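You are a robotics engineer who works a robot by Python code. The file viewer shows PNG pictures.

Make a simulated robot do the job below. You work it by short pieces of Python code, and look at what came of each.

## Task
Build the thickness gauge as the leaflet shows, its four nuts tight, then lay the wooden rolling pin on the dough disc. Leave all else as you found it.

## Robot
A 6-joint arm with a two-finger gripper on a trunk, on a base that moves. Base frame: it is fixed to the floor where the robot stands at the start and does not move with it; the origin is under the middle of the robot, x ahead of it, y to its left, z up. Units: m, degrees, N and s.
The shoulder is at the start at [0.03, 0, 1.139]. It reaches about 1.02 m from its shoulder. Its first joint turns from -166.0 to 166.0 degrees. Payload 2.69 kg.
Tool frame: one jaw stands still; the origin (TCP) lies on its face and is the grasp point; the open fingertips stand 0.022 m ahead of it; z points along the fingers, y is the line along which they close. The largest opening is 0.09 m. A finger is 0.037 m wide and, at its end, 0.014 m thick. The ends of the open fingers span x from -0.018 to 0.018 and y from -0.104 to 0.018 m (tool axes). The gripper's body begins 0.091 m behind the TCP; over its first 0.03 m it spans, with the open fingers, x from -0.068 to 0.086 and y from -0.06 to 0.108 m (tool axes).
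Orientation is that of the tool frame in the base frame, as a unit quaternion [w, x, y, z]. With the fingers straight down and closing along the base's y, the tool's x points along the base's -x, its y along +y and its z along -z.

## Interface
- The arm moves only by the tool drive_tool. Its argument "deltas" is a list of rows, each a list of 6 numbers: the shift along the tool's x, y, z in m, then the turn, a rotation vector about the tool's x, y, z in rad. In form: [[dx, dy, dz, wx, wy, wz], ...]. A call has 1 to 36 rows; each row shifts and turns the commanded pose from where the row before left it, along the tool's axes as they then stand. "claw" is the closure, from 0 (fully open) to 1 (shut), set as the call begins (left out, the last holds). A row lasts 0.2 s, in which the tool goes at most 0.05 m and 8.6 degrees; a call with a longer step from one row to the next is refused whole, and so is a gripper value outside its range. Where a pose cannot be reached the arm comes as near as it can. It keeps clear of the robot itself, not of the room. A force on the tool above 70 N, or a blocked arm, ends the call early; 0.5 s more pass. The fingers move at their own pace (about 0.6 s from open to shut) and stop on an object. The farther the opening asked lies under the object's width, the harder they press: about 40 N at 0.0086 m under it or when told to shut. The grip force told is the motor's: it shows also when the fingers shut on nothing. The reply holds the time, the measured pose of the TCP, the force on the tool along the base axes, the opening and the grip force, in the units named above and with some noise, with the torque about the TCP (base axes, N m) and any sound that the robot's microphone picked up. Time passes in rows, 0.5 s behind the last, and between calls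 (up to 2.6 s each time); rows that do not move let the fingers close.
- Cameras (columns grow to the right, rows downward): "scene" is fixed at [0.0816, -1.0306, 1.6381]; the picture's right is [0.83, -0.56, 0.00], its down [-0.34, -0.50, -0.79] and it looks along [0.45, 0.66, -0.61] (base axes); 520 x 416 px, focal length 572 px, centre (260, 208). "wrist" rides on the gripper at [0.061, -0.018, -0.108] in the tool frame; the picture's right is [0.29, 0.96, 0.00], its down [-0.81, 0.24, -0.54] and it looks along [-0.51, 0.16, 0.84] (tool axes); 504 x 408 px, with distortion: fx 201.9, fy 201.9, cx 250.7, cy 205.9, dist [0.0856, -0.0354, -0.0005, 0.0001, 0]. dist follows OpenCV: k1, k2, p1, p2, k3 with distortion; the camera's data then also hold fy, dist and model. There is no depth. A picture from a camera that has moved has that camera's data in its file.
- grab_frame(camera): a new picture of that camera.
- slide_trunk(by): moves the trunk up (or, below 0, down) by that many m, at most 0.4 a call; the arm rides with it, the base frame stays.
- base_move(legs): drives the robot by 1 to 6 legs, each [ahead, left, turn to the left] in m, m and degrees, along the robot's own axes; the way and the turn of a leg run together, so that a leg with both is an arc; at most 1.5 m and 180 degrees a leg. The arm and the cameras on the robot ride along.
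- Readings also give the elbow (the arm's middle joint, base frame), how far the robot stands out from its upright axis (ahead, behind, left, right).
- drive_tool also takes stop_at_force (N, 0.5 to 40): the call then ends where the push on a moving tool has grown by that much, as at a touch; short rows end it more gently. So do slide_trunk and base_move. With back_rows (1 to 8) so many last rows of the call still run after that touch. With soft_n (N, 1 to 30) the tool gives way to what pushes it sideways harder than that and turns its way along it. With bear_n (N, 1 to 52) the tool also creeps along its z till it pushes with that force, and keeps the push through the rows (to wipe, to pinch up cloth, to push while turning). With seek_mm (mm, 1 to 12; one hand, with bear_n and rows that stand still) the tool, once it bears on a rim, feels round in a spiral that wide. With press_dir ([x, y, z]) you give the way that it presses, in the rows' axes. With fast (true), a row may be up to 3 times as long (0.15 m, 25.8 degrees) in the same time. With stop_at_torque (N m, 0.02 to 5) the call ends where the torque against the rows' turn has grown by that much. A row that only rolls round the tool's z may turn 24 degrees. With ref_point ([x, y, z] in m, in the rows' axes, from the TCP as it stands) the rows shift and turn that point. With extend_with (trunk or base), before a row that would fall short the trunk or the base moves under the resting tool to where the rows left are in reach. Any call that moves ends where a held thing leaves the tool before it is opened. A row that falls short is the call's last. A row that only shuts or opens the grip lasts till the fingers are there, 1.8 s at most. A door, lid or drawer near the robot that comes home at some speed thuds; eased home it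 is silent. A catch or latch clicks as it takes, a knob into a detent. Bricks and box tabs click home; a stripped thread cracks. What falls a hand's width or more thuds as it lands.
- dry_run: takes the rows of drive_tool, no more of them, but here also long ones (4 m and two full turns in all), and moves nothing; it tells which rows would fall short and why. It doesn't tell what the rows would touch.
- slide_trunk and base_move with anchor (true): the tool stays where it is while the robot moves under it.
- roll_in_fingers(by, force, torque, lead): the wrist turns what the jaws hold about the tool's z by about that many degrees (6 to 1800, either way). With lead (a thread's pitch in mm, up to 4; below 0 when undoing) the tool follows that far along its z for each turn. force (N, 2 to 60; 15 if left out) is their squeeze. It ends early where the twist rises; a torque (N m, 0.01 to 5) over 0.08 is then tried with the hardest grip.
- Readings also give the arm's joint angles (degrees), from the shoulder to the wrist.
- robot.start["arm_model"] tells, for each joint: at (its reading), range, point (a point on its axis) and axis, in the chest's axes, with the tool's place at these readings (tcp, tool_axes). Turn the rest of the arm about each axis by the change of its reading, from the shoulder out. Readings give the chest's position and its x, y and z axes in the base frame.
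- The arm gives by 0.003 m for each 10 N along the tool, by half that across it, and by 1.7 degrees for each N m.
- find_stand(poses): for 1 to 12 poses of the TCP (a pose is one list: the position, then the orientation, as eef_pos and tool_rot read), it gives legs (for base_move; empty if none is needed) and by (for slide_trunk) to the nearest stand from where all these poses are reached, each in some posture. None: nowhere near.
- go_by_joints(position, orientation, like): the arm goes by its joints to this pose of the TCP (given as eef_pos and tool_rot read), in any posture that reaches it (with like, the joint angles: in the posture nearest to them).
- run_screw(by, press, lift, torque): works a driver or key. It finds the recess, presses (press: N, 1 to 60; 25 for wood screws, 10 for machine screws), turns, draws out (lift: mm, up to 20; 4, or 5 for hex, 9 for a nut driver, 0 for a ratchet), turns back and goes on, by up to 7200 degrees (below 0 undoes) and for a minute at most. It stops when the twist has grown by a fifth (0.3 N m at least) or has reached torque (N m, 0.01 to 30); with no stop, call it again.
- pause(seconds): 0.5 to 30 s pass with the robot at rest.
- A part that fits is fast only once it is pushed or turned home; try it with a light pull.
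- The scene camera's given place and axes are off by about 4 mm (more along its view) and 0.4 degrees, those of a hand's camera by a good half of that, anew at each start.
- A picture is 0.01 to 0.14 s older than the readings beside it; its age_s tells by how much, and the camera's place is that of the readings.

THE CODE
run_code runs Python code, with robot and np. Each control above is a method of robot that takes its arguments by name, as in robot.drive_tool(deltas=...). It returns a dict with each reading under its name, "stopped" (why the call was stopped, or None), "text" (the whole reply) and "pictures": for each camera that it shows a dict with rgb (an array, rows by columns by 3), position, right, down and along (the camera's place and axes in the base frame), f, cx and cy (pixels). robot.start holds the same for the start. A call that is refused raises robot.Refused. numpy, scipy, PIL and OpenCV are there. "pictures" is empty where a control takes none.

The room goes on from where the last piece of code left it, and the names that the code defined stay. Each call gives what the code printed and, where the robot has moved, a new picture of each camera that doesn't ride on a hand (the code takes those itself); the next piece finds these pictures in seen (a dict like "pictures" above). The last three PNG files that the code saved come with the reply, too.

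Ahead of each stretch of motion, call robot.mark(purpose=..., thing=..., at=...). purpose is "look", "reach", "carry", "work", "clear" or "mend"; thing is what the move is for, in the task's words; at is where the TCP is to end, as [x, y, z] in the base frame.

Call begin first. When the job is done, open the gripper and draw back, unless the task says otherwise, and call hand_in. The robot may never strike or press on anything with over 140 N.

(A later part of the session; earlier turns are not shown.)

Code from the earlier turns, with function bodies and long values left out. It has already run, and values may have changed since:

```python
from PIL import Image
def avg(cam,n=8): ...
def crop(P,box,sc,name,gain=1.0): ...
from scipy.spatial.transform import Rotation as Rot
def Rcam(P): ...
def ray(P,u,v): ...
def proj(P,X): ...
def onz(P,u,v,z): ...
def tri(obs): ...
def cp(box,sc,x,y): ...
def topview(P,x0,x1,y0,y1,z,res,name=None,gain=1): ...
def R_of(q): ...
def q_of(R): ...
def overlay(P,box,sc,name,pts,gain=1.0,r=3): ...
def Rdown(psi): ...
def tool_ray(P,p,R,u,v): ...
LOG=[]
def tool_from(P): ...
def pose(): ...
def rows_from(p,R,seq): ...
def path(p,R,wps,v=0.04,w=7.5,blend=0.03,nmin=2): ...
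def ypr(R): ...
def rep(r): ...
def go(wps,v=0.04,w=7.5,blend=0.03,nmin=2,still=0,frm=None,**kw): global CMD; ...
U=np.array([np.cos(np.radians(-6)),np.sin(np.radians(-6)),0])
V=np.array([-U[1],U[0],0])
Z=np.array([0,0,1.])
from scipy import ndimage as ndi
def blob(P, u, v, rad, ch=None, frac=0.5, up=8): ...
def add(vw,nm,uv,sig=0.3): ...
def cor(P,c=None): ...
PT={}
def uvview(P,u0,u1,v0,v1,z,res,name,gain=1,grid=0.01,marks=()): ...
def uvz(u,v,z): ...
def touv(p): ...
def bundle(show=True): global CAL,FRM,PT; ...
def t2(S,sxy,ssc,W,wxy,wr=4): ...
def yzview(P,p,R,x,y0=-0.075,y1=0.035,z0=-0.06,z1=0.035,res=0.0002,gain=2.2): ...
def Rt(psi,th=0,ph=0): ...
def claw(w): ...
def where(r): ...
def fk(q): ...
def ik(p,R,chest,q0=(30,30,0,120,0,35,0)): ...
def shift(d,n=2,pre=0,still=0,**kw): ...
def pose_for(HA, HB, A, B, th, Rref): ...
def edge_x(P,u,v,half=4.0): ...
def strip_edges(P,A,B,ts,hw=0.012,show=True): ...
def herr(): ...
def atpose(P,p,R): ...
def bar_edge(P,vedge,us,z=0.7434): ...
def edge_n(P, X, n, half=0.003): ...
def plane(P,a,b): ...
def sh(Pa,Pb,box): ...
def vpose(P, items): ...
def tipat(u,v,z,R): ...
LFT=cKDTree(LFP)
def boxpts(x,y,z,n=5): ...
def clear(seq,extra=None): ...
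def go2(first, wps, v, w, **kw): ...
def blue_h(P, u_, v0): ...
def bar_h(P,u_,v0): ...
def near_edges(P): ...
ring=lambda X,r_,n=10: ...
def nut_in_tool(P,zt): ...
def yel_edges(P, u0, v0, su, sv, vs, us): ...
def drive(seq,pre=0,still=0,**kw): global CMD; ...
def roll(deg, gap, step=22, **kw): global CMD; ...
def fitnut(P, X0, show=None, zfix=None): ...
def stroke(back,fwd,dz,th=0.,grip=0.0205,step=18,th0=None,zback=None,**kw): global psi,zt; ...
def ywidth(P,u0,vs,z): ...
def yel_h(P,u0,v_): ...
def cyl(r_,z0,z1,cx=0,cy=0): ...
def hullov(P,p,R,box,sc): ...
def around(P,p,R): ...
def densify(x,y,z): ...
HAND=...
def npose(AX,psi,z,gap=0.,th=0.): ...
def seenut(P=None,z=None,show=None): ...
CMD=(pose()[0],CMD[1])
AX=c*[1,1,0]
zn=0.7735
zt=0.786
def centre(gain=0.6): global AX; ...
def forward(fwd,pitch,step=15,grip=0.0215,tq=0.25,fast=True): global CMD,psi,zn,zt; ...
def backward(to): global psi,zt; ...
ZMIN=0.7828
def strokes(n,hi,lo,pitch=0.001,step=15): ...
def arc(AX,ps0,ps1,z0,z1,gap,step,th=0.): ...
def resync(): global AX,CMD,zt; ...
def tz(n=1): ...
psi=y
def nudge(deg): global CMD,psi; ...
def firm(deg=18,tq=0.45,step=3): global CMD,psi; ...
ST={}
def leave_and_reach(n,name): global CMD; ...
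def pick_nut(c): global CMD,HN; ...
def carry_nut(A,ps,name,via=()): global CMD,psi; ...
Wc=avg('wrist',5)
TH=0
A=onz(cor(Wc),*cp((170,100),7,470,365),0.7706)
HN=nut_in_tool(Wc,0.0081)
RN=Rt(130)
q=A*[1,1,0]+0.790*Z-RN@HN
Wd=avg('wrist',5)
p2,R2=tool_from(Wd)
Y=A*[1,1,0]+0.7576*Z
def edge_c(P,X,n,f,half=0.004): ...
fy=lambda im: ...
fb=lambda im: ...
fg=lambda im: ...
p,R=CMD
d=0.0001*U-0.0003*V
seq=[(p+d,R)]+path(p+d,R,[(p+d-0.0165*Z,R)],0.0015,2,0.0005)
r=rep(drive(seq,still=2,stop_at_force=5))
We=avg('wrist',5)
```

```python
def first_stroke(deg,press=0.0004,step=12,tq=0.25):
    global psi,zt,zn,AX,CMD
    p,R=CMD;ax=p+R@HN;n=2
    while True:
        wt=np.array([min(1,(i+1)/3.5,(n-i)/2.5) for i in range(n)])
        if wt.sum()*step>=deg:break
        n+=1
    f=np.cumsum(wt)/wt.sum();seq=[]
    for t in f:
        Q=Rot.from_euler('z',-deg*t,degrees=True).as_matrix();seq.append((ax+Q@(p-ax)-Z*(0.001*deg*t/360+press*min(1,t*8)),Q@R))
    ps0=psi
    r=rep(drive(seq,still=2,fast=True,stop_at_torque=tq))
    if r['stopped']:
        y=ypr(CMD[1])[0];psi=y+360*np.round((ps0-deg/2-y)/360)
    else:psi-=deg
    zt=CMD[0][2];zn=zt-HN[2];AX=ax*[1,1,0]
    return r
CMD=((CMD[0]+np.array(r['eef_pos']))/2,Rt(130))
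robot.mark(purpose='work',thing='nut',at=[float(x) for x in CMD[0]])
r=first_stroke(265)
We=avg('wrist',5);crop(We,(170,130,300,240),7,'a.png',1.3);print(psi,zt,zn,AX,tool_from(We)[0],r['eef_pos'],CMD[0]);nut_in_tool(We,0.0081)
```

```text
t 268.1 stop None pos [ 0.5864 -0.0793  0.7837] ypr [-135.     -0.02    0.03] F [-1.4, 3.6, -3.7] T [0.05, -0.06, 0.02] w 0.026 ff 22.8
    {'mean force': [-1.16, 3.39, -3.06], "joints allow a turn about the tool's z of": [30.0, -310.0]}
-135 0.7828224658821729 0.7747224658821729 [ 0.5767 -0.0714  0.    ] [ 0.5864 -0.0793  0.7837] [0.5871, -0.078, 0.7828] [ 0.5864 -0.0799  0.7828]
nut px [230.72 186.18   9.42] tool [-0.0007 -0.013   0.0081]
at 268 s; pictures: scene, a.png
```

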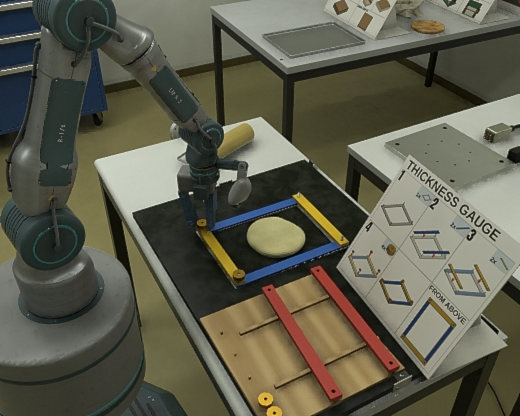

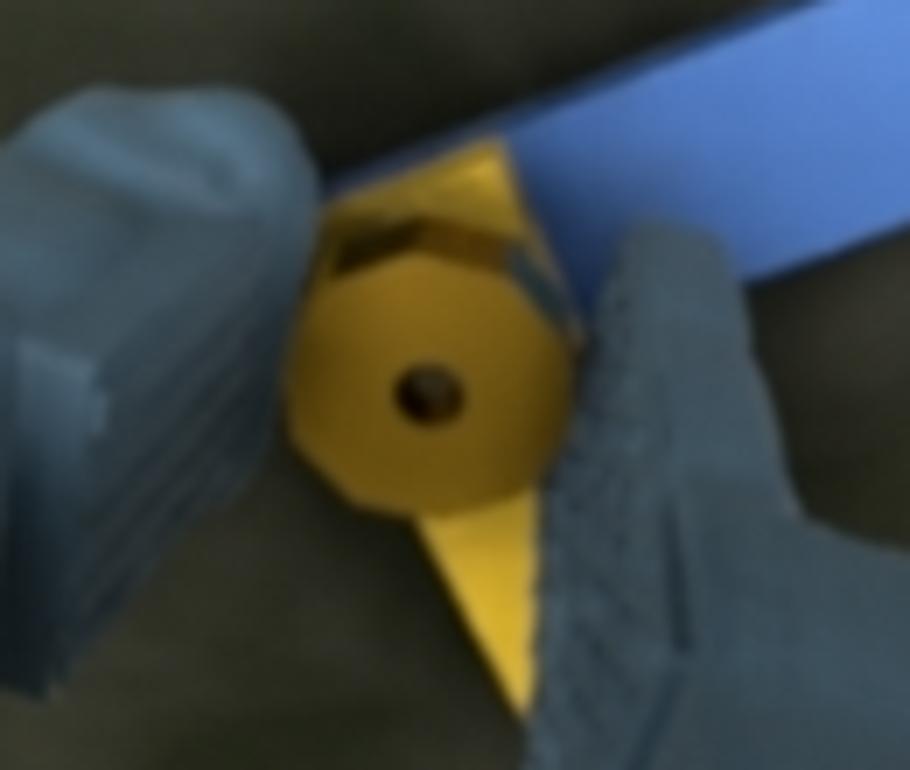

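```python
DEP=0.0105
def backward(to):
    global psi,zt
    z1=max(zn+DEP,ZMIN)
    seq=[npose(AX,psi,zt+0.003,0.004,TH)]*2+arc(AX,psi,to,zt+0.003,z1+0.003,0.004,22,TH)+[npose(AX,to,z1+0.001,0.002,TH),npose(AX,to,z1,0.0003,TH)]
    r=drive(seq,pre=1,claw=claw(0.0345),fast=True);psi=to;zt=z1
    if r['stopped'] or np.abs(r['wrist_force']).max()>5:rep(r)
    return r
TH=5;AX=AX+np.array([0,0.0003,0])
r=strokes(2,165,-135,0.001,14)
```

```text
centre err [0.9 0.3] px (np.float64(231.76), np.float64(183.01)) size z 0.7772 read z 0.7887 cmd z 0.7852
t 279.4 stop None pos [ 0.5848 -0.0773  0.7903] ypr [-134.49   -0.42    4.35] F [-3.4, -1.8, 12.3] T [0.15, 0.3, 0.04] w 0.0214 ff 0.1
    {'mean force': [-3.62, -3.16, 12.49], "joints allow a turn about the tool's z of": [20.0, -320.0]}
psi -135 zn 0.7738891325488395 zt 0.7843891325488395
at 279 s; pictures: scene, c.png
```

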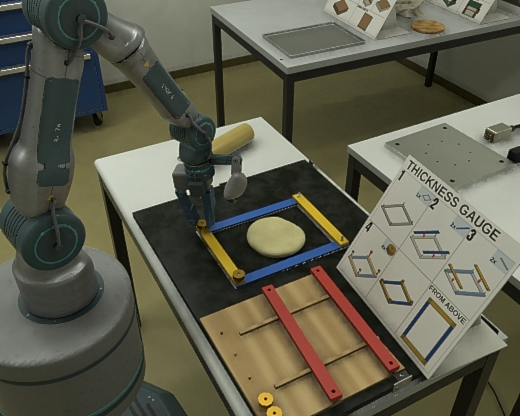

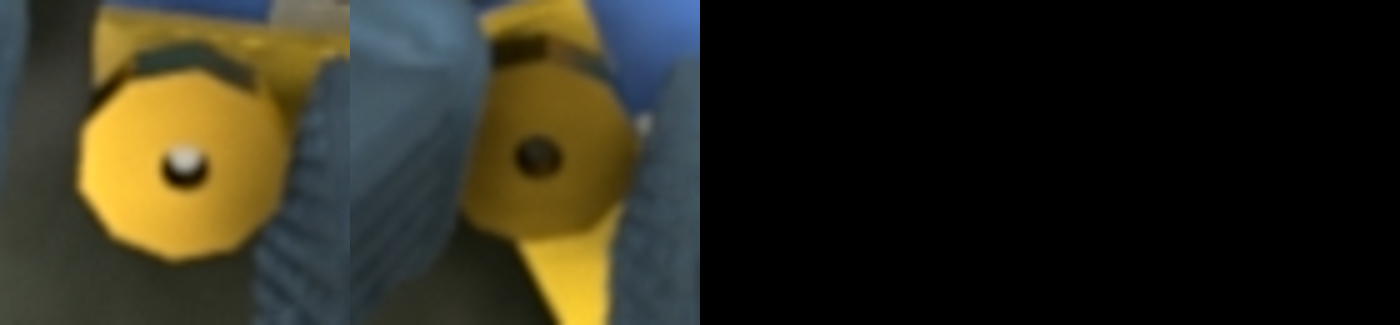

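```python
CMD=(CMD[0]+0.0021*Z,CMD[1]);zt+=0.0021;zn=0.7746;DEP=0.009
def backward(to):
    global psi,zt
    z1=max(zn+DEP,ZMIN);zh=max(zt+0.001,z1+0.003)
    seq=[npose(AX,psi,zh,0.004,TH)]*2+arc(AX,psi,to,zh,z1+0.003,0.004,22,TH)+[npose(AX,to,z1+0.001,0.002,TH),npose(AX,to,z1,0.0003,TH)]
    r=drive(seq,pre=1,claw=claw(0.0345),fast=True);psi=to;zt=z1
    if r['stopped'] or np.abs(r['wrist_force']).max()>5:rep(r)
    else:print('   eef z',r['eef_pos'][2])
    return r
r=strokes(1,165,-135,0.001,14)
```

```text
t 284.8 stop None pos [ 0.574  -0.0818  0.7839] ypr [165.41  -0.     5.5 ] F [-1.6, -7.6, 4.6] T [-0.08, 0.03, 0.03] w 0.0351 ff 0.1
    {"joints allow a turn about the tool's z of": [320.0, -20.0]}
   centre err [0.6 0.5] px (np.float64(231.28), np.float64(184.63)) size z 0.7739 read z 0.7839 cmd z 0.7836
t 290.8 stop None pos [ 0.5842 -0.0777  0.783 ] ypr [-134.32   -0.32    4.85] F [-4.1, -2.6, 3.3] T [0.04, 0.07, 0.08] w 0.0245 ff 12.1
    {'mean force': [-4.42, -2.89, 3.64], "joints allow a turn about the tool's z of": [20.0, -320.0]}
psi -135 zn 0.7737666666666666 zt 0.7828
at 291 s; pictures: scene, c.png
```

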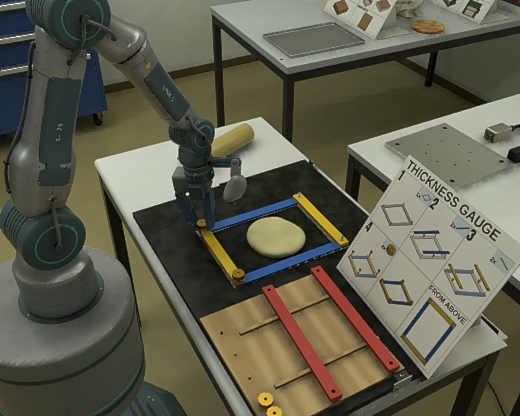

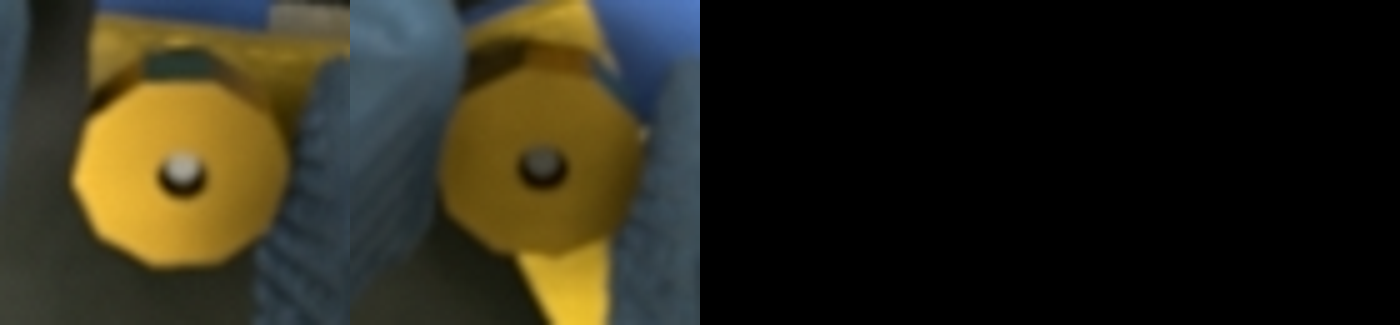

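```python
def npose(AX,psi,z,gap=0.,th=0.):
    R=Rt(psi,th);p=AX+Rt(psi)[:,1]*(0.0127+gap-0.0105*np.tan(np.radians(th)));p[2]=z;return p,R
def backward(to):
    global psi,zt
    z1=max(zn+DEP,ZMIN);zh=max(zt+0.001,z1+0.003)
    seq=[npose(AX,psi,zh,0.004,TH)]*2+arc(AX,psi,to,zh,z1+0.003,0.004,22,TH)+[npose(AX,to,z1+0.001,0.0025,TH),npose(AX,to,z1,0.001,TH)]
    r=drive(seq,pre=1,claw=claw(0.0345),fast=True);psi=to;zt=z1
    if r['stopped'] or np.abs(r['wrist_force']).max()>5:rep(r)
    else:print('   eef z',r['eef_pos'][2],r['wrist_force'])
    return r
def tnut(r):
    F=np.array(r.get('mean force',r['wrist_force']));return r['torque'][2]+np.cross(CMD[0]-AX,F)[2]
def strokes(n,hi,lo,pitch=0.001,step=14):
    global AX
    ims=[]
    for i in range(n):
        r=backward(hi)
        if r['stopped']:break
        P=centre(0.0)
        if P is None:print('nut off centre');break
        ims.append(np.array(crop(P,(195,150,265,215),5,'c.png',1.4)))
        r=forward(hi-lo,pitch,step)
        ims.append(np.array(crop(avg('wrist',3),(195,150,265,215),5,'c.png',1.4)))
        print('   twist about nut',round(tnut(r),3))
        if r['stopped'] or r['finger_force']<4 or tnut(r)>0.08:break
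        AX=AX+0.5*0.00015*np.array(r['mean force'])*[1,1,0]
    while len(ims)%4:ims.append(ims[-1]*0)
    if ims:Image.fromarray(np.vstack([np.hstack(ims[i:i+4]) for i in range(0,len(ims),4)])).save('c.png')
    print('psi',psi,'zn',zn,'zt',zt)
    return r
AX=AX-np.array([0.0005,0.0004,0])
r=strokes(2,165,-135)
```

```text
eef z 0.7819 [0.3, 0.4, 0.2]
   centre err [-0.2 -0.2] px (np.float64(230.53), np.float64(185.29)) size z 0.7747 read z 0.7827 cmd z 0.7828
t 304.3 stop None pos [ 0.5843 -0.0767  0.782 ] ypr [-134.79   -0.18    4.95] F [-0.3, 2.9, 0.4] T [0.05, 0.01, 0.07] w 0.0245 ff 13.3
    {'mean force': [-0.79, 2.65, 0.62], "joints allow a turn about the tool's z of": [20.0, -320.0]}
   twist about nut 0.085
psi -135 zn 0.7729333333333333 zt 0.7828
at 304 s; pictures: scene, c.png
```

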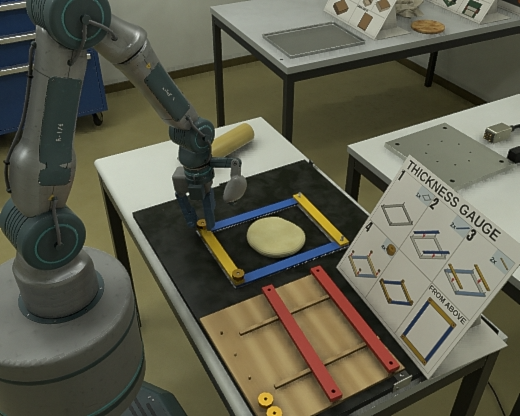

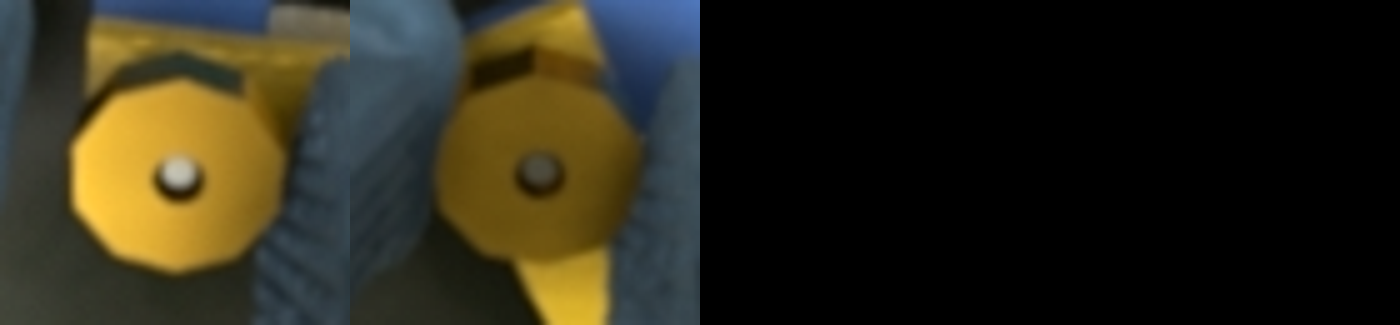

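```python
print(robot.grab_frame(camera='wrist').keys())
r=backward(165);P=centre(0.0);a=np.array(crop(P,(195,150,265,215),7,'c.png',1.4))
r=forward(300,0.001,12,grip=0.0205,tq=0.2);print(tnut(r),psi)
b=np.array(crop(avg('wrist',3),(195,150,265,215),7,'c.png',1.4));Image.fromarray(np.hstack([a,b])).save('c.png')
```

```text
dict_keys(['stopped', 'text', 'taken', 'pictures'])
   eef z 0.7811 [-0.3, -2.3, 0.7]
   centre err [ 0.2 -0.5] px (np.float64(230.96), np.float64(184.15)) size z 0.7737 read z 0.7826 cmd z 0.7828
t 310.8 stop stopped in row 4: the torque grew by the amount asked; the commanded pose is now the measured one pos [ 0.5747 -0.0793  0.7827] ypr [164.25  -0.02   5.18] F [-2.2, -2.4, 0.2] T [0.0, 0.01, -0.08] w 0.0256 ff 23.9
    {"joints allow a turn about the tool's z of": [320.0, -20.0], 'stopped in row 4': 'the torque grew by the amount asked; the commanded pose is now the measured one'}
-0.09209911860548316 164.25486214927545
at 311 s; pictures: scene, c.png
```

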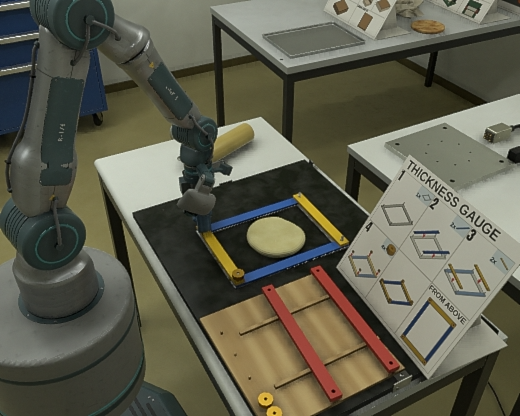

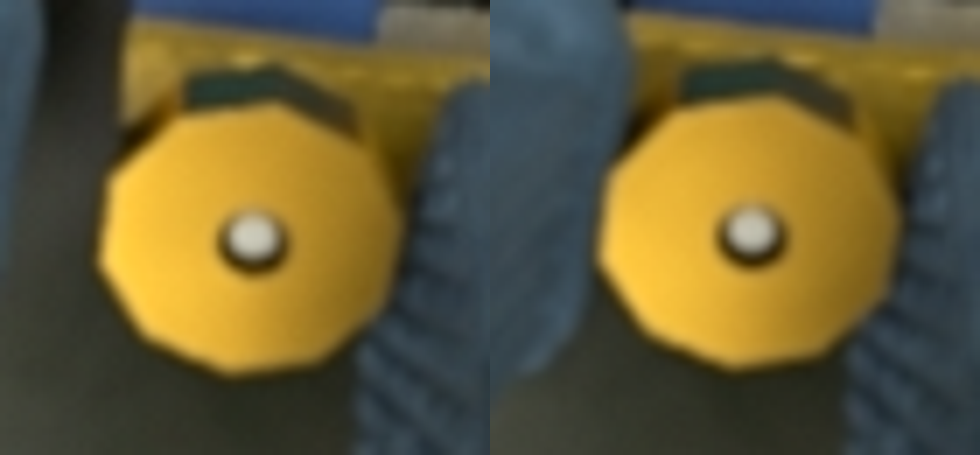

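```python
r=firm(30,0.5,3);print(tnut(r),psi,r['text'][-300:])
b=np.array(crop(avg('wrist',3),(195,150,265,215),7,'c.png',1.4));Image.fromarray(np.hstack([a,b])).save('c.png')
```

```text
t 314.1 stop None pos [ 0.5716 -0.0767  0.7824] ypr [134.38  -0.12   5.24] F [3.6, 0.2, 0.4] T [-0.04, -0.03, -0.02] w 0.0243 ff 33.7
    {"joints allow a turn about the tool's z of": [290.0, -50.0]}
turned 29.9
-0.003098467251769349 134.25486214927545 w a turn about the tool's z of: [290.0, -50.0]
trunk travel left (down, up): [-0.013, 0.527]
robot x, y, heading: [0.1878, -0.1047, 0.1]
stands out: [0.47, 0.27, 0.27, 0.27]
chest position: [0.1919, -0.1014, 0.9436]
chest axes: [[1.0, 0.0019, -0.0025], [-0.0019, 1.0, -0.0002], [0.0025, 0.0002, 1.0]]
at 314 s; pictures: scene, c.png
```

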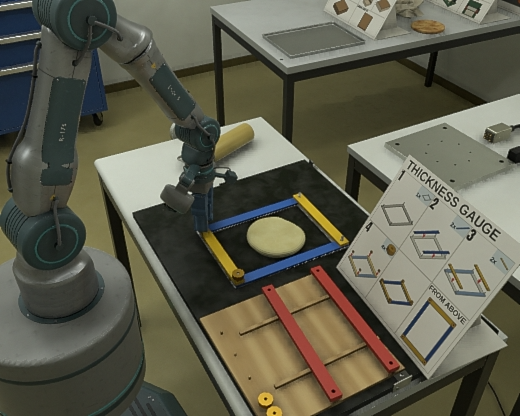

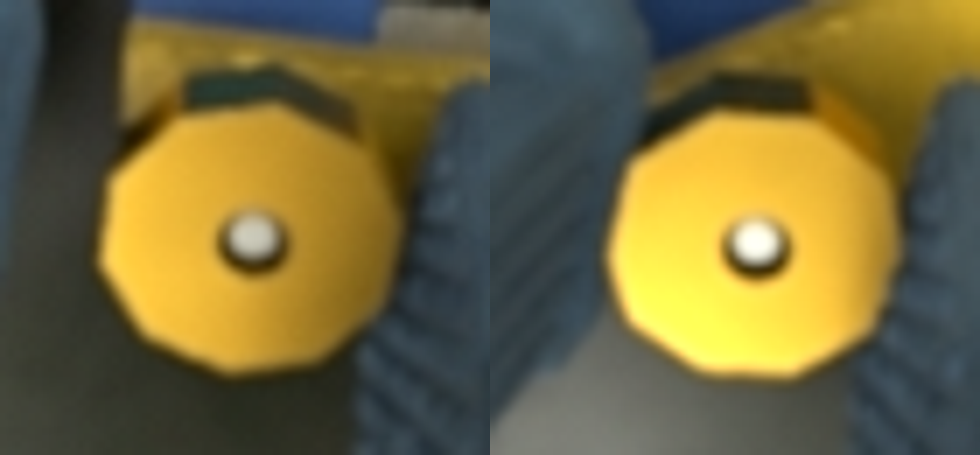

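```python
print('before',seenut(P,0.772)[1:])
P2=avg('wrist',5);print('now',seenut(P2,0.772,'a.png')[1:])
S1=avg('scene',8);crop(S1,(180,200,260,300),10,'b.png',1.5)
crop(P2,(404,0,504,80),8,'c.png',1.3)
```

```text
before (np.float64(6.0), np.float64(0.774), (np.float64(230.96), np.float64(184.15)))
now (np.float64(1.5), np.float64(0.772), (np.float64(232.69), np.float64(184.89)))
at 314 s; pictures: a.png, b.png, c.png
```

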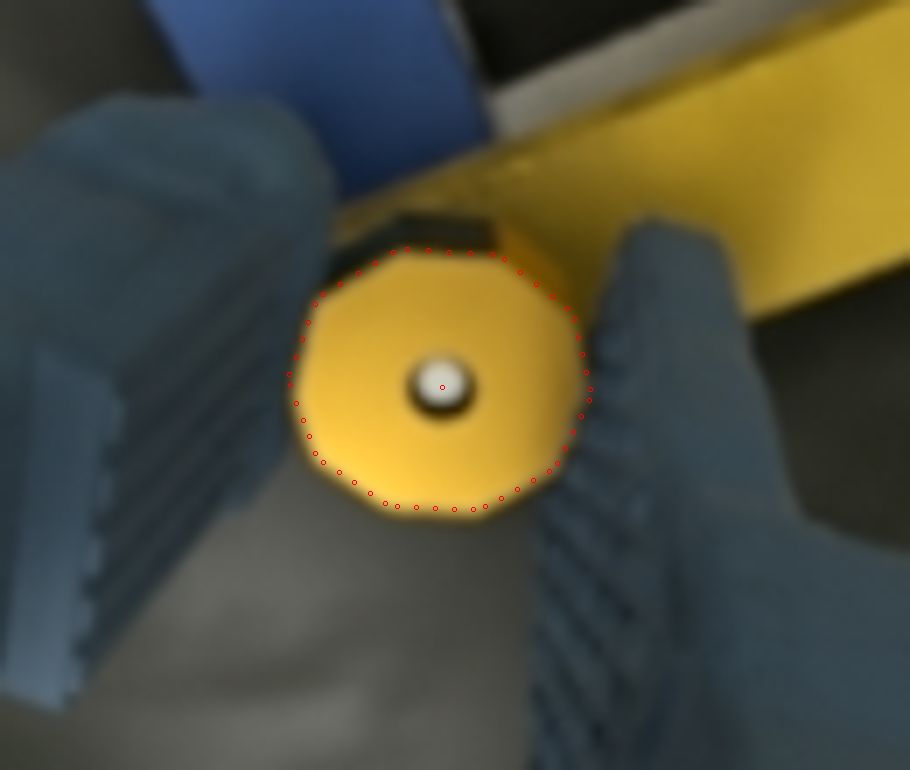

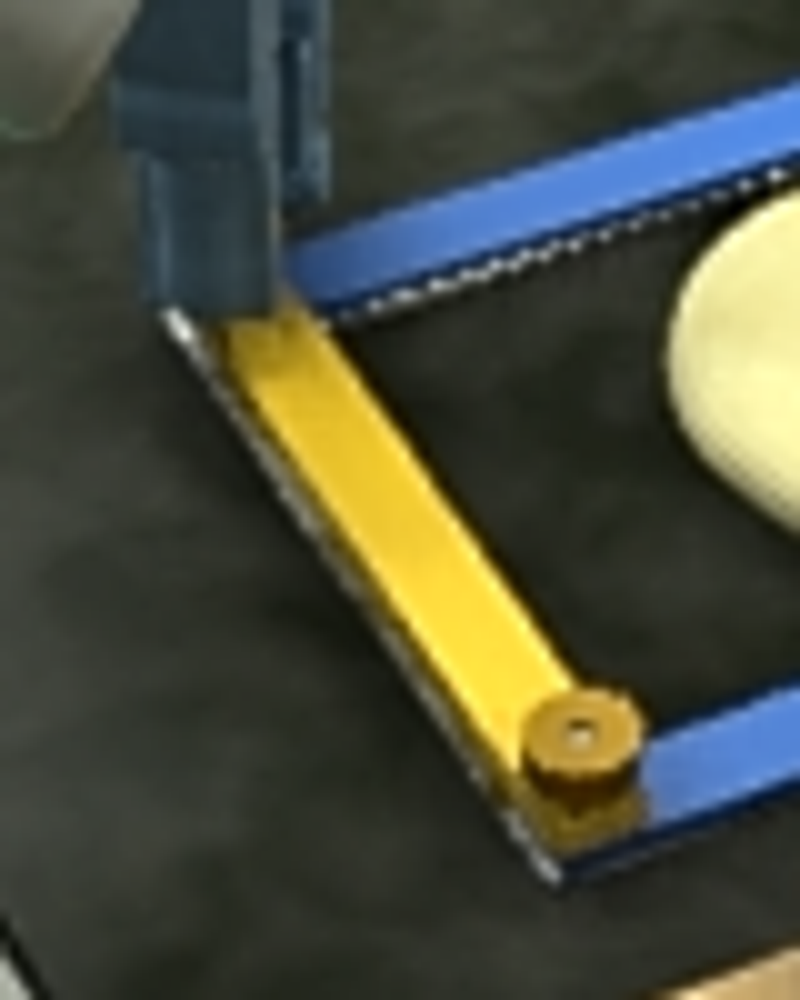

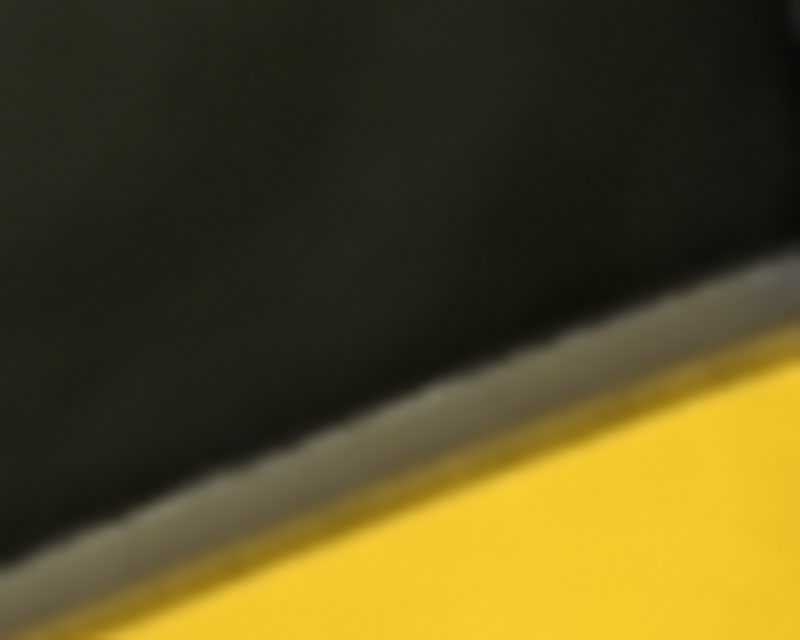

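```python
r=firm(15,0.6,3);print(tnut(r),psi)
P2=avg('wrist',5);print('now',seenut(P2,0.772,'a.png')[1:])
```

```text
t 316.4 stop None pos [ 0.5681 -0.0743  0.7822] ypr [120.24  -0.02   5.3 ] F [1.6, 2.2, 1.0] T [0.04, 0.02, 0.51] w 0.0243 ff 33.9
    {"joints allow a turn about the tool's z of": [280.0, -60.0]}
turned 14.1
0.4931453767233126 119.25486214927545
now (np.float64(30.0), np.float64(0.771), (np.float64(233.04), np.float64(183.64)))
at 316 s; pictures: scene, a.png
```

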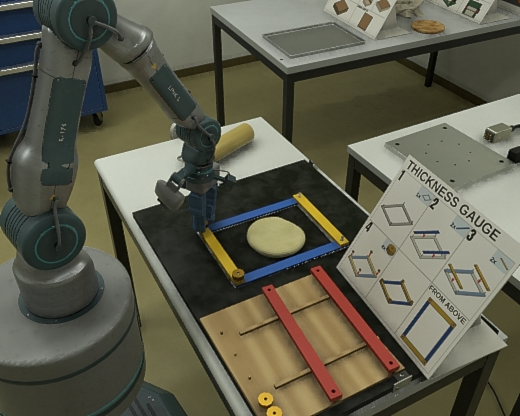

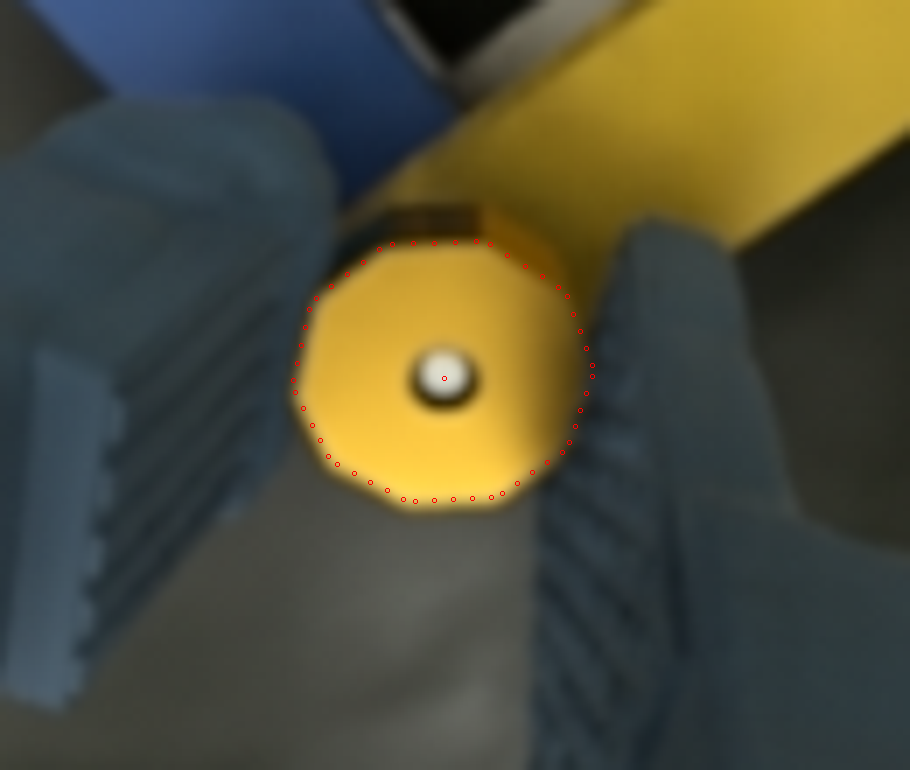

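```python
S1=avg('scene',10)
uvview(cor(S1),0.44,0.58,-0.58,-0.30,0.746,0.0003,'a.png',1.2,0.02)
crop(S1,(200,310,320,416),8,'b.png',1.2)
print({k:(touv(v) if np.size(v)==3 else v) for k,v in PT.items()})
```

```text
{'B1a': array([ 0.5703, -0.2731,  0.7609]), 'B1b': array([ 0.5687, -0.5447,  0.7608]), 'B2a': array([ 0.6929, -0.2726,  0.7608]), 'B2b': array([ 0.6916, -0.5443,  0.7608]), 'L0': array([ 0.7872, -0.2683,  0.7437]), 'N1': array([ 0.4832, -0.3788,  0.762 ]), 'N2': array([ 0.4829, -0.4386,  0.762 ]), 'N3': array([ 0.4826, -0.4986,  0.762 ]), 'N4': array([ 0.4822, -0.5301,  0.7621]), 'R1a': array([ 0.6107, -0.2733,  0.7658]), 'R1b': array([ 0.6092, -0.545 ,  0.7658]), 'R2a': array([ 0.7322, -0.2738,  0.7657]), 'R2b': array([ 0.7307, -0.5455,  0.7657]), 'Y1a': array([ 0.5296, -0.3108,  0.7628]), 'Y1b': array([ 0.5285, -0.5067,  0.7628]), 'Y2a': array([ 0.6641, -0.3115,  0.7628]), 'Y2b': array([ 0.66  , -0.5074,  0.7628]), 'bFL': array([ 0.8659, -0.0133,  0.7435]), 'bFR': array([ 0.865 , -0.2092,  0.7434]), 'bNL': array([ 0.5941, -0.012 ,  0.7434]), 'bNR': array([ 0.5933, -0.208 ,  0.7434]), 'brd': array([ 0.4608, -0.2604,  0.745 ]), 'iFL': array([ 0.852 , -0.0267,  0.7433]), 'iFR': array([ 0.8514, -0.1954,  0.7434]), 'iNL': array([ 0.608 , -0.0254,  0.7435]), 'iNR': array([ 0.6072, -0.1948,  0.7435]), 'oFL': array([0.8793, 0.    , 0.7435]), 'oNL': array([0.5802, 0.0012, 0.7434]), 'oNR': array([ 0.5796, -0.2202,  0.7434]), 'sp1': array([0.6255, 0.0426, 0.7385]), 'sp2': array([0.5297, 0.127 , 0.7385]), 'tFL': array([ 0.8658, -0.0132,  0.7706]), 'tFR': array([ 0.865 , -0.2091,  0.7706]), 'tNL': array([ 0.5942, -0.0121,  0.7706]), 'tNR': array([ 0.5933, -0.208 ,  0.7706])}
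at 316 s; pictures: a.png, b.png
```

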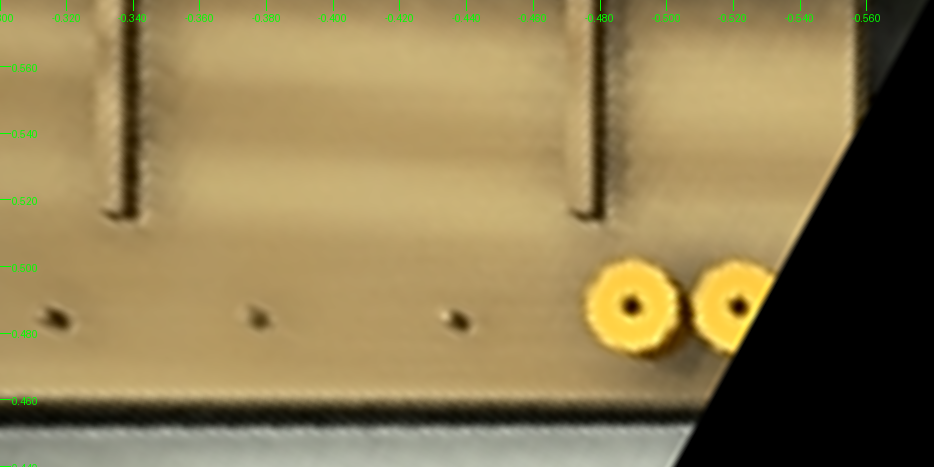

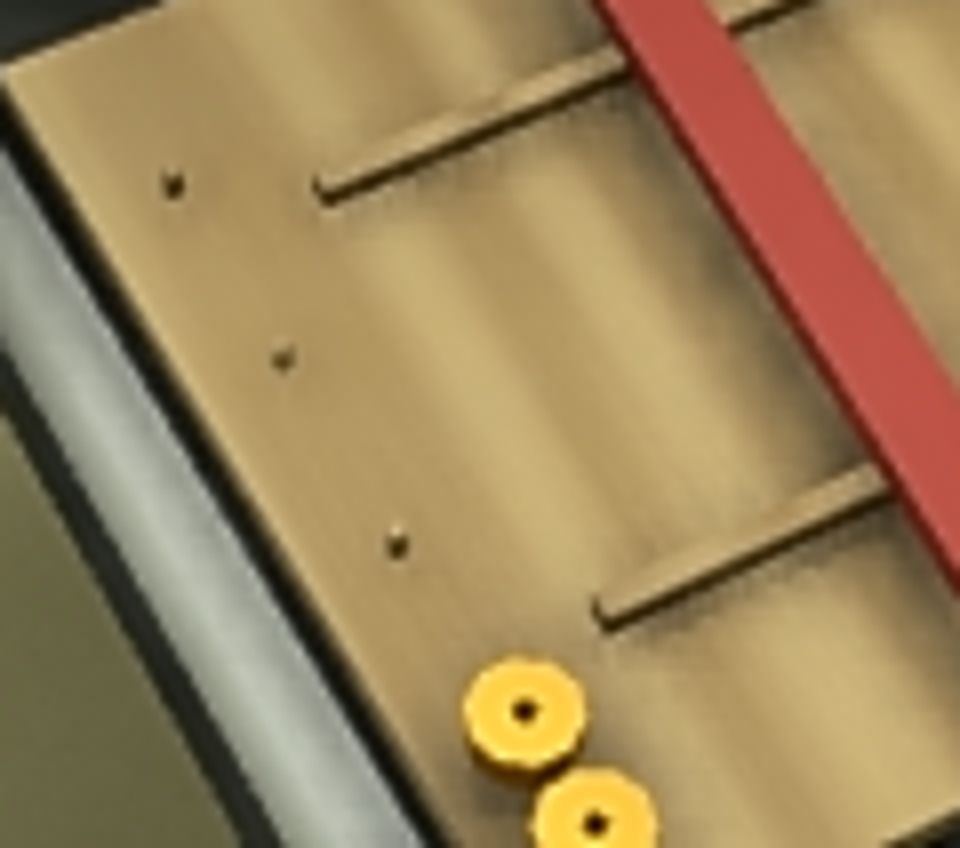

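```python
print(HAND.shape,LFT.data.shape)
from PIL import ImageDraw
im=Image.new('RGB',(1200,700),'white');d=ImageDraw.Draw(im)
for h in HAND:
    d.point((250+h[0]*2000,600+h[2]*2000),fill='black');d.point((850+h[1]*2000,600+h[2]*2000),fill='black')
im.save('a.png')
for nm,ax in(('FR',ST['FR']),('FR moved',ST['FR']-0.015*U+0.02*V),('FL',ST['FL'])):
    for th in(0,5):
        ps=np.arange(-170,171,10)
        c=clear([npose(ax*[1,1,0],a,0.783,0.002,th) for a in ps])
        print(nm,th,' '.join('%d:%d'%(a,b*1e3) for a,b in zip(ps,c)))
p,R=pose()
overlay(cor(S1),(130,110,260,250),7,'b.png',list((p+HAND@R.T)[::12]),1.3,r=1)
overlay(cor(S1),(320,140,520,400),4,'c.png',list(LFT.data[::25]),1.0,r=1)
```

```text
(2812, 3) (4340, 3)
FR 0 -170:2 -160:1 -150:1 -140:0 -130:1 -120:0 -110:0 -100:2 -90:3 -80:12 -70:15 -60:13 -50:10 -40:9 -30:9 -20:9 -10:9 0:9 10:8 20:8 30:10 40:9 50:12 60:17 70:12 80:4 90:1 100:1 110:0 120:0 130:1 140:7 150:13 160:11 170:12
FR 5 -170:6 -160:1 -150:1 -140:1 -130:0 -120:0 -110:0 -100:1 -90:3 -80:7 -70:14 -60:12 -50:8 -40:5 -30:4 -20:3 -10:2 0:4 10:4 20:3 30:3 40:2 50:6 60:9 70:2 80:1 90:0 100:0 110:0 120:1 130:7 140:17 150:18 160:19 170:19
FR moved 0 -170:12 -160:2 -150:1 -140:1 -130:1 -120:0 -110:1 -100:8 -90:18 -80:31 -70:37 -60:32 -50:29 -40:27 -30:27 -20:28 -10:30 0:28 10:27 20:27 30:29 40:32 50:32 60:36 70:28 80:17 90:5 100:2 110:3 120:2 130:9 140:20 150:32 160:33 170:34
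FR moved 5 -170:20 -160:3 -150:1 -140:1 -130:1 -120:0 -110:1 -100:8 -90:16 -80:27 -70:37 -60:32 -50:28 -40:26 -30:24 -20:23 -10:23 0:25 10:24 20:23 30:24 40:23 50:26 60:28 70:18 80:8 90:1 100:2 110:3 120:7 130:18 140:31 150:34 160:37 170:35
FL 0 -170:126 -160:117 -150:116 -140:122 -130:133 -120:147 -110:165 -100:185 -90:196 -80:208 -70:212 -60:210 -50:205 -40:203 -30:202 -20:203 -10:206 0:205 10:204 20:202 30:195 40:184 50:175 60:169 70:166 80:168 90:170 100:169 110:172 120:178 130:187 140:182 150:164 160:149 170:138
FL 5 -170:136 -160:127 -150:124 -140:128 -130:139 -120:152 -110:168 -100:185 -90:194 -80:204 -70:208 -60:205 -50:199 -40:195 -30:194 -20:194 -10:196 0:198 10:195 20:194 30:186 40:175 50:168 60:164 70:163 80:167 90:170 100:171 110:176 120:184 130:195 140:189 150:173 160:159 170:148
at 316 s; pictures: a.png, b.png, c.png
```

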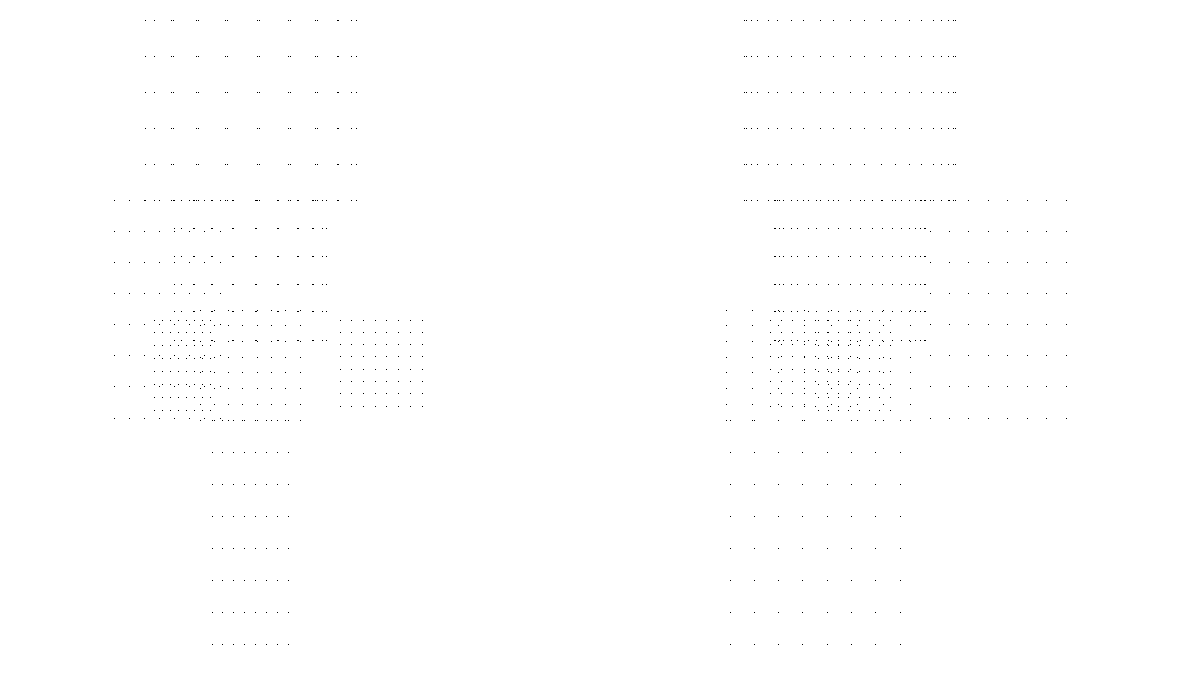

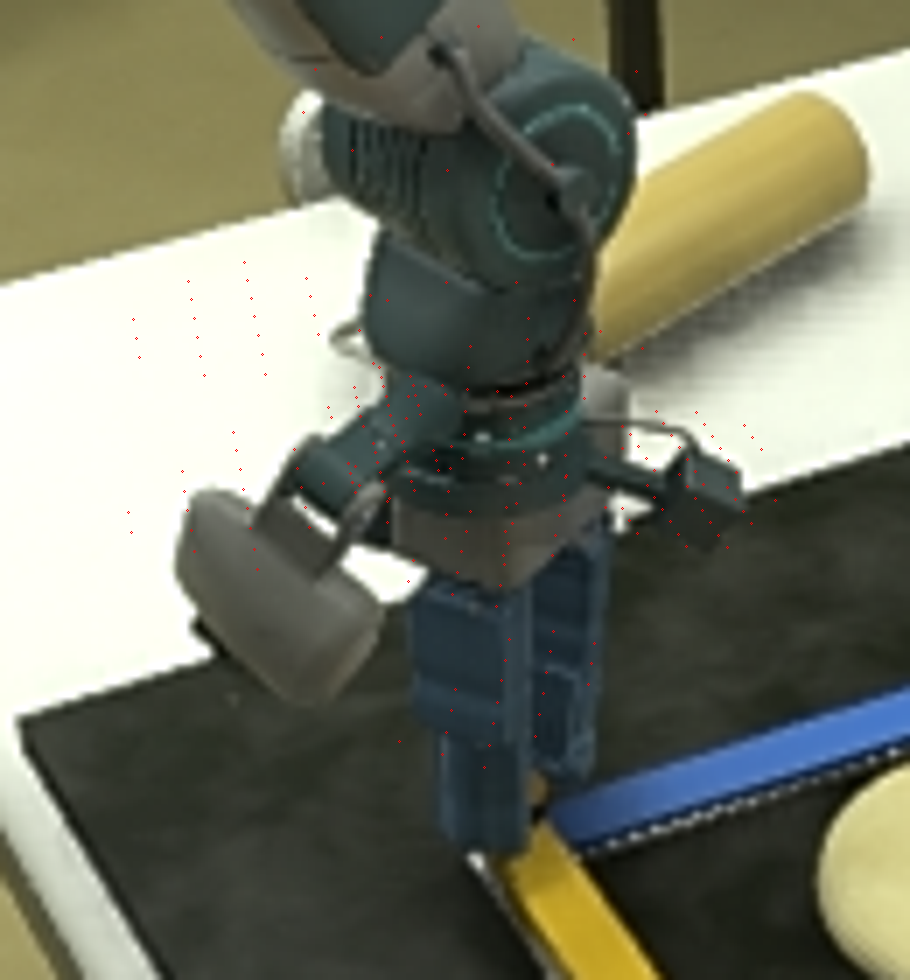

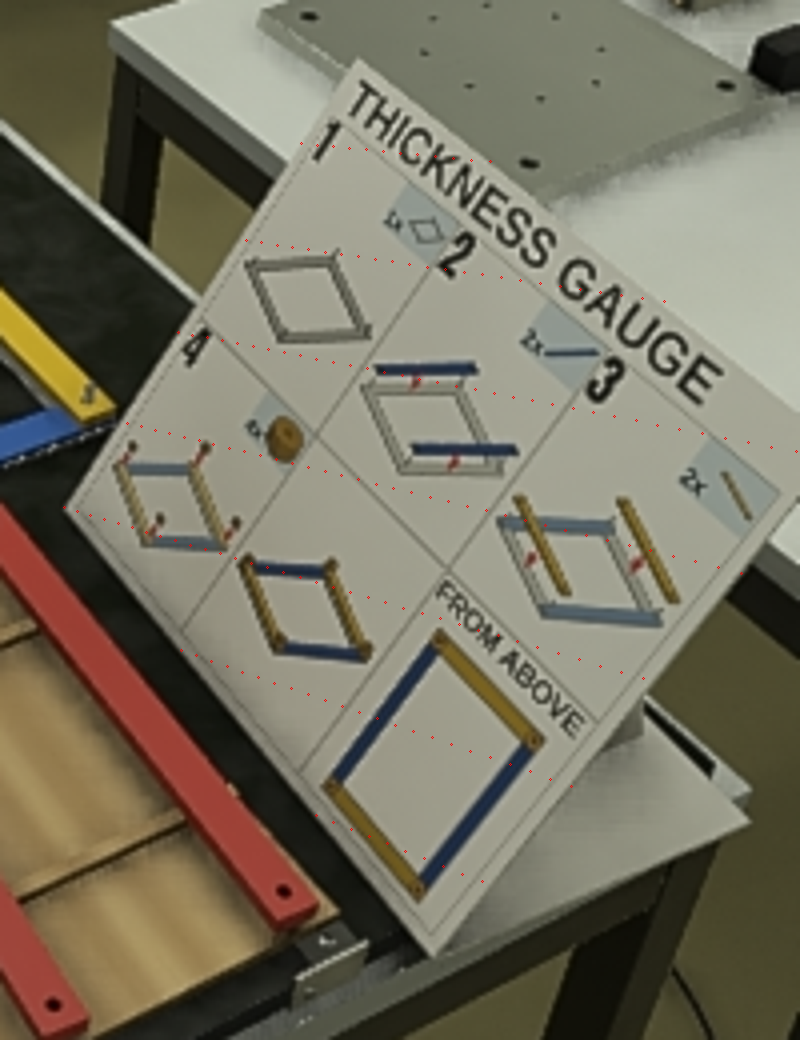

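```python
PSN=83.8
def leave_and_reach(n,name,op=0.034):
    global CMD
    p,R=CMD;y=R[:,1]*[1,1,0]
    robot.mark(purpose='clear',thing='nut',at=[float(x) for x in p+0.04*Z])
    drive([(p+0.003*y+0.002*Z,R)],pre=1,claw=claw(op));p,R=CMD=pose()
    w=npose(n*[1,1,0],PSN,0.797,0.002,0)
    robot.mark(purpose='reach',thing=name,at=[float(x) for x in w[0]-0.027*Z])
    return p,R,w
p,R=CMD;wN=npose(PT['N3']*[1,1,0],PSN,0.797,0.002,0)
seq=path(p,R,[(p+0.04*Z,R),(wN[0]+0.026*Z,wN[1]),wN],0.038,7.5,0.018);print(len(seq),clear(seq).min())
print(robot.dry_run(deltas=rows_from(p,R,seq))['text'][:300])
p,R,wN=leave_and_reach(PT['N3'],'third nut')
r=rep(drive(path(p,R,[(p+0.04*Z,R),(wN[0]+0.026*Z,wN[1]),wN],0.038,7.5,0.018),still=2))
Wn=avg('wrist',5);c,ph,zf,px=fitnut(Wn,PT['N3'],'a.png',0.762);print(touv(c),ph,zf,px,r['joint angles'])
crop(Wn,(100,40,400,300),3,'b.png',1.2)
```

```text
17 0.21814699476247723
every row is in reach
t 321.5 stop None pos [ 0.4139 -0.5465  0.795 ] ypr [84.22 -0.13 -0.25] F [0.0, -0.3, 0.4] T [0.0, 0.02, -0.03] w 0.034 ff 0.1
    {'mean force': [0.01, -0.06, -0.49], "joints allow a turn about the tool's z of": [320.0, -20.0]}
[ 0.4839 -0.4994  0.762 ] 12.0 0.7619765092155445 (np.float64(230.96), np.float64(169.78)) [66.8, 25.4, 0.0, 114.0, 0.5, 40.6, -151.3]
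at 322 s; pictures: scene, a.png, b.png
```

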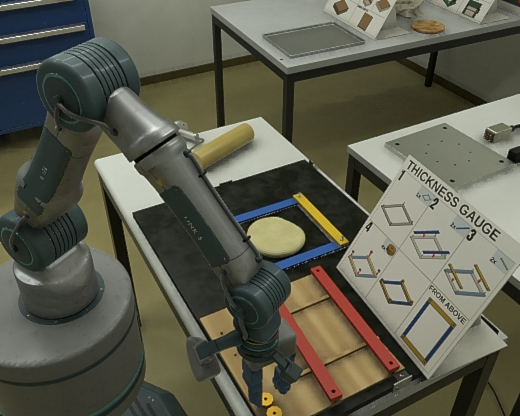

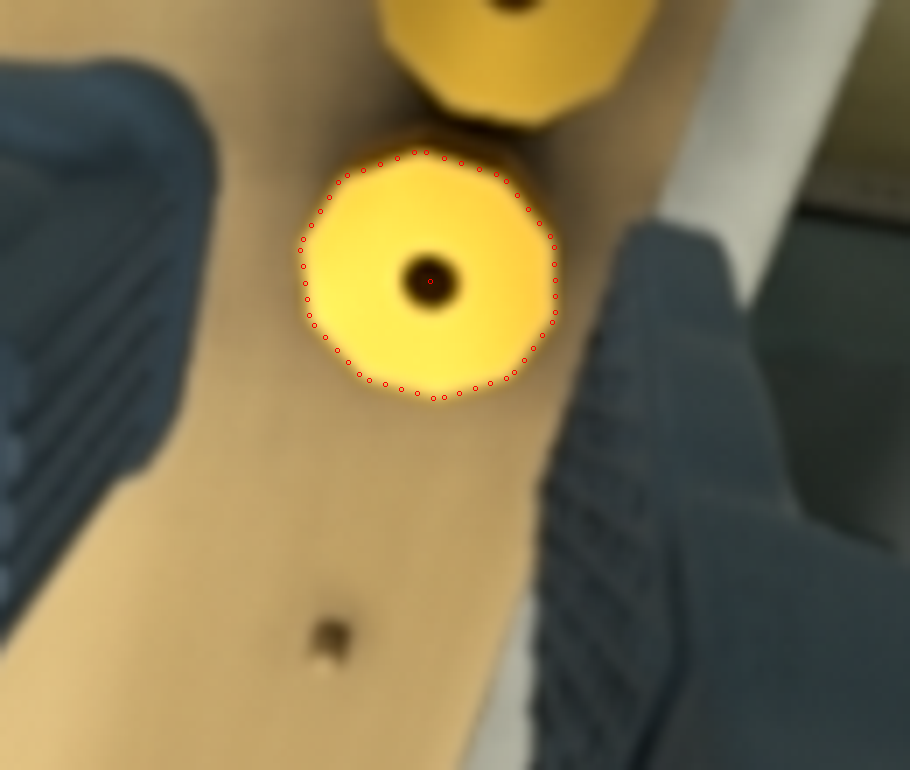

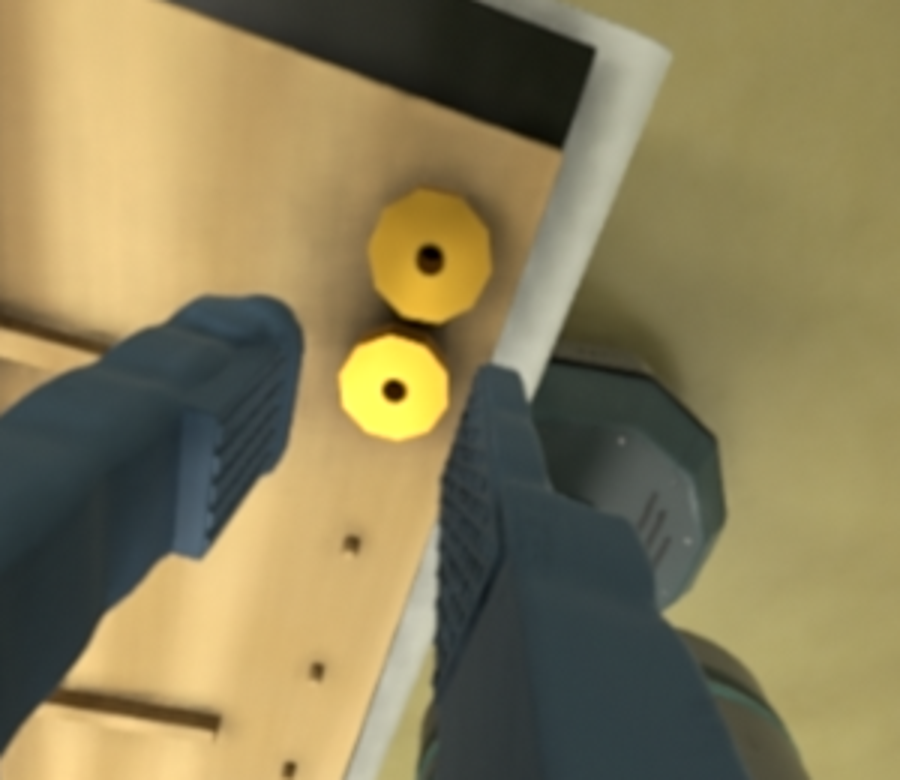

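```python
crop(Wn,(205,90,285,195),9,'a.png',1.2)
c4=fitnut(Wn,PT['N4'],None,0.762);print(touv(c4[0]),c4[1:])
def pick_nut(c,P,z=0.7695):
    global CMD,HN
    CMD=(tool_from(P)[0]*[1,1,0]+Z*np.mean([tool_from(P)[0][2],LOG[-1][0][2],CMD[0][2]]),CMD[1]);ax=c*[1,1,0]
    r=rep(drive(path(*CMD,[npose(ax,PSN,0.782,0.0025,0),npose(ax,PSN,z,0.001,0)],0.005,2,0.002),stop_at_force=5))
    assert pose()[0][2]<0.7725
    r=rep(drive([],still=2,claw=claw(0.0205)));assert r['finger_force']>8
    P=avg('wrist',4);zt_=np.mean([pose()[0][2],r['eef_pos'][2],LOG[-2][2][2],LOG[-2][0][2],CMD[0][2]])-0.762
    HN=nut_in_tool(P,zt_);crop(P,(170,110,300,240),5,'c.png',1.3)
print(LOG[-1][0],CMD[0])
pick_nut(c,Wn)
```

```text
[ 0.4837 -0.5309  0.762 ] (np.float64(19.5), np.float64(0.7610643944069684), (np.float64(242.96), np.float64(125.65)))
[0.4123, -0.548, 0.7942] [ 0.4132 -0.5447  0.797 ]
t 323.5 stop None pos [ 0.4138 -0.5455  0.7685] ypr [84.07 -0.16 -0.3 ] F [-0.1, -0.7, 0.9] T [0.02, -0.08, 0.0] w 0.034 ff 0.2
    {"joints allow a turn about the tool's z of": [320.0, -20.0]}
t 324.3 stop None pos [ 0.4152 -0.543   0.7681] ypr [84.21 -0.09 -0.25] F [-0.6, 0.5, -0.5] T [0.02, 0.01, 0.01] w 0.0258 ff 23.1
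    {'mean force': [-0.23, -0.3, 0.27], "joints allow a turn about the tool's z of": [320.0, -20.0]}
nut px [231.6  184.51   9.67] tool [ 0.0015 -0.0128  0.0063]
at 324 s; pictures: scene, a.png, c.png
```

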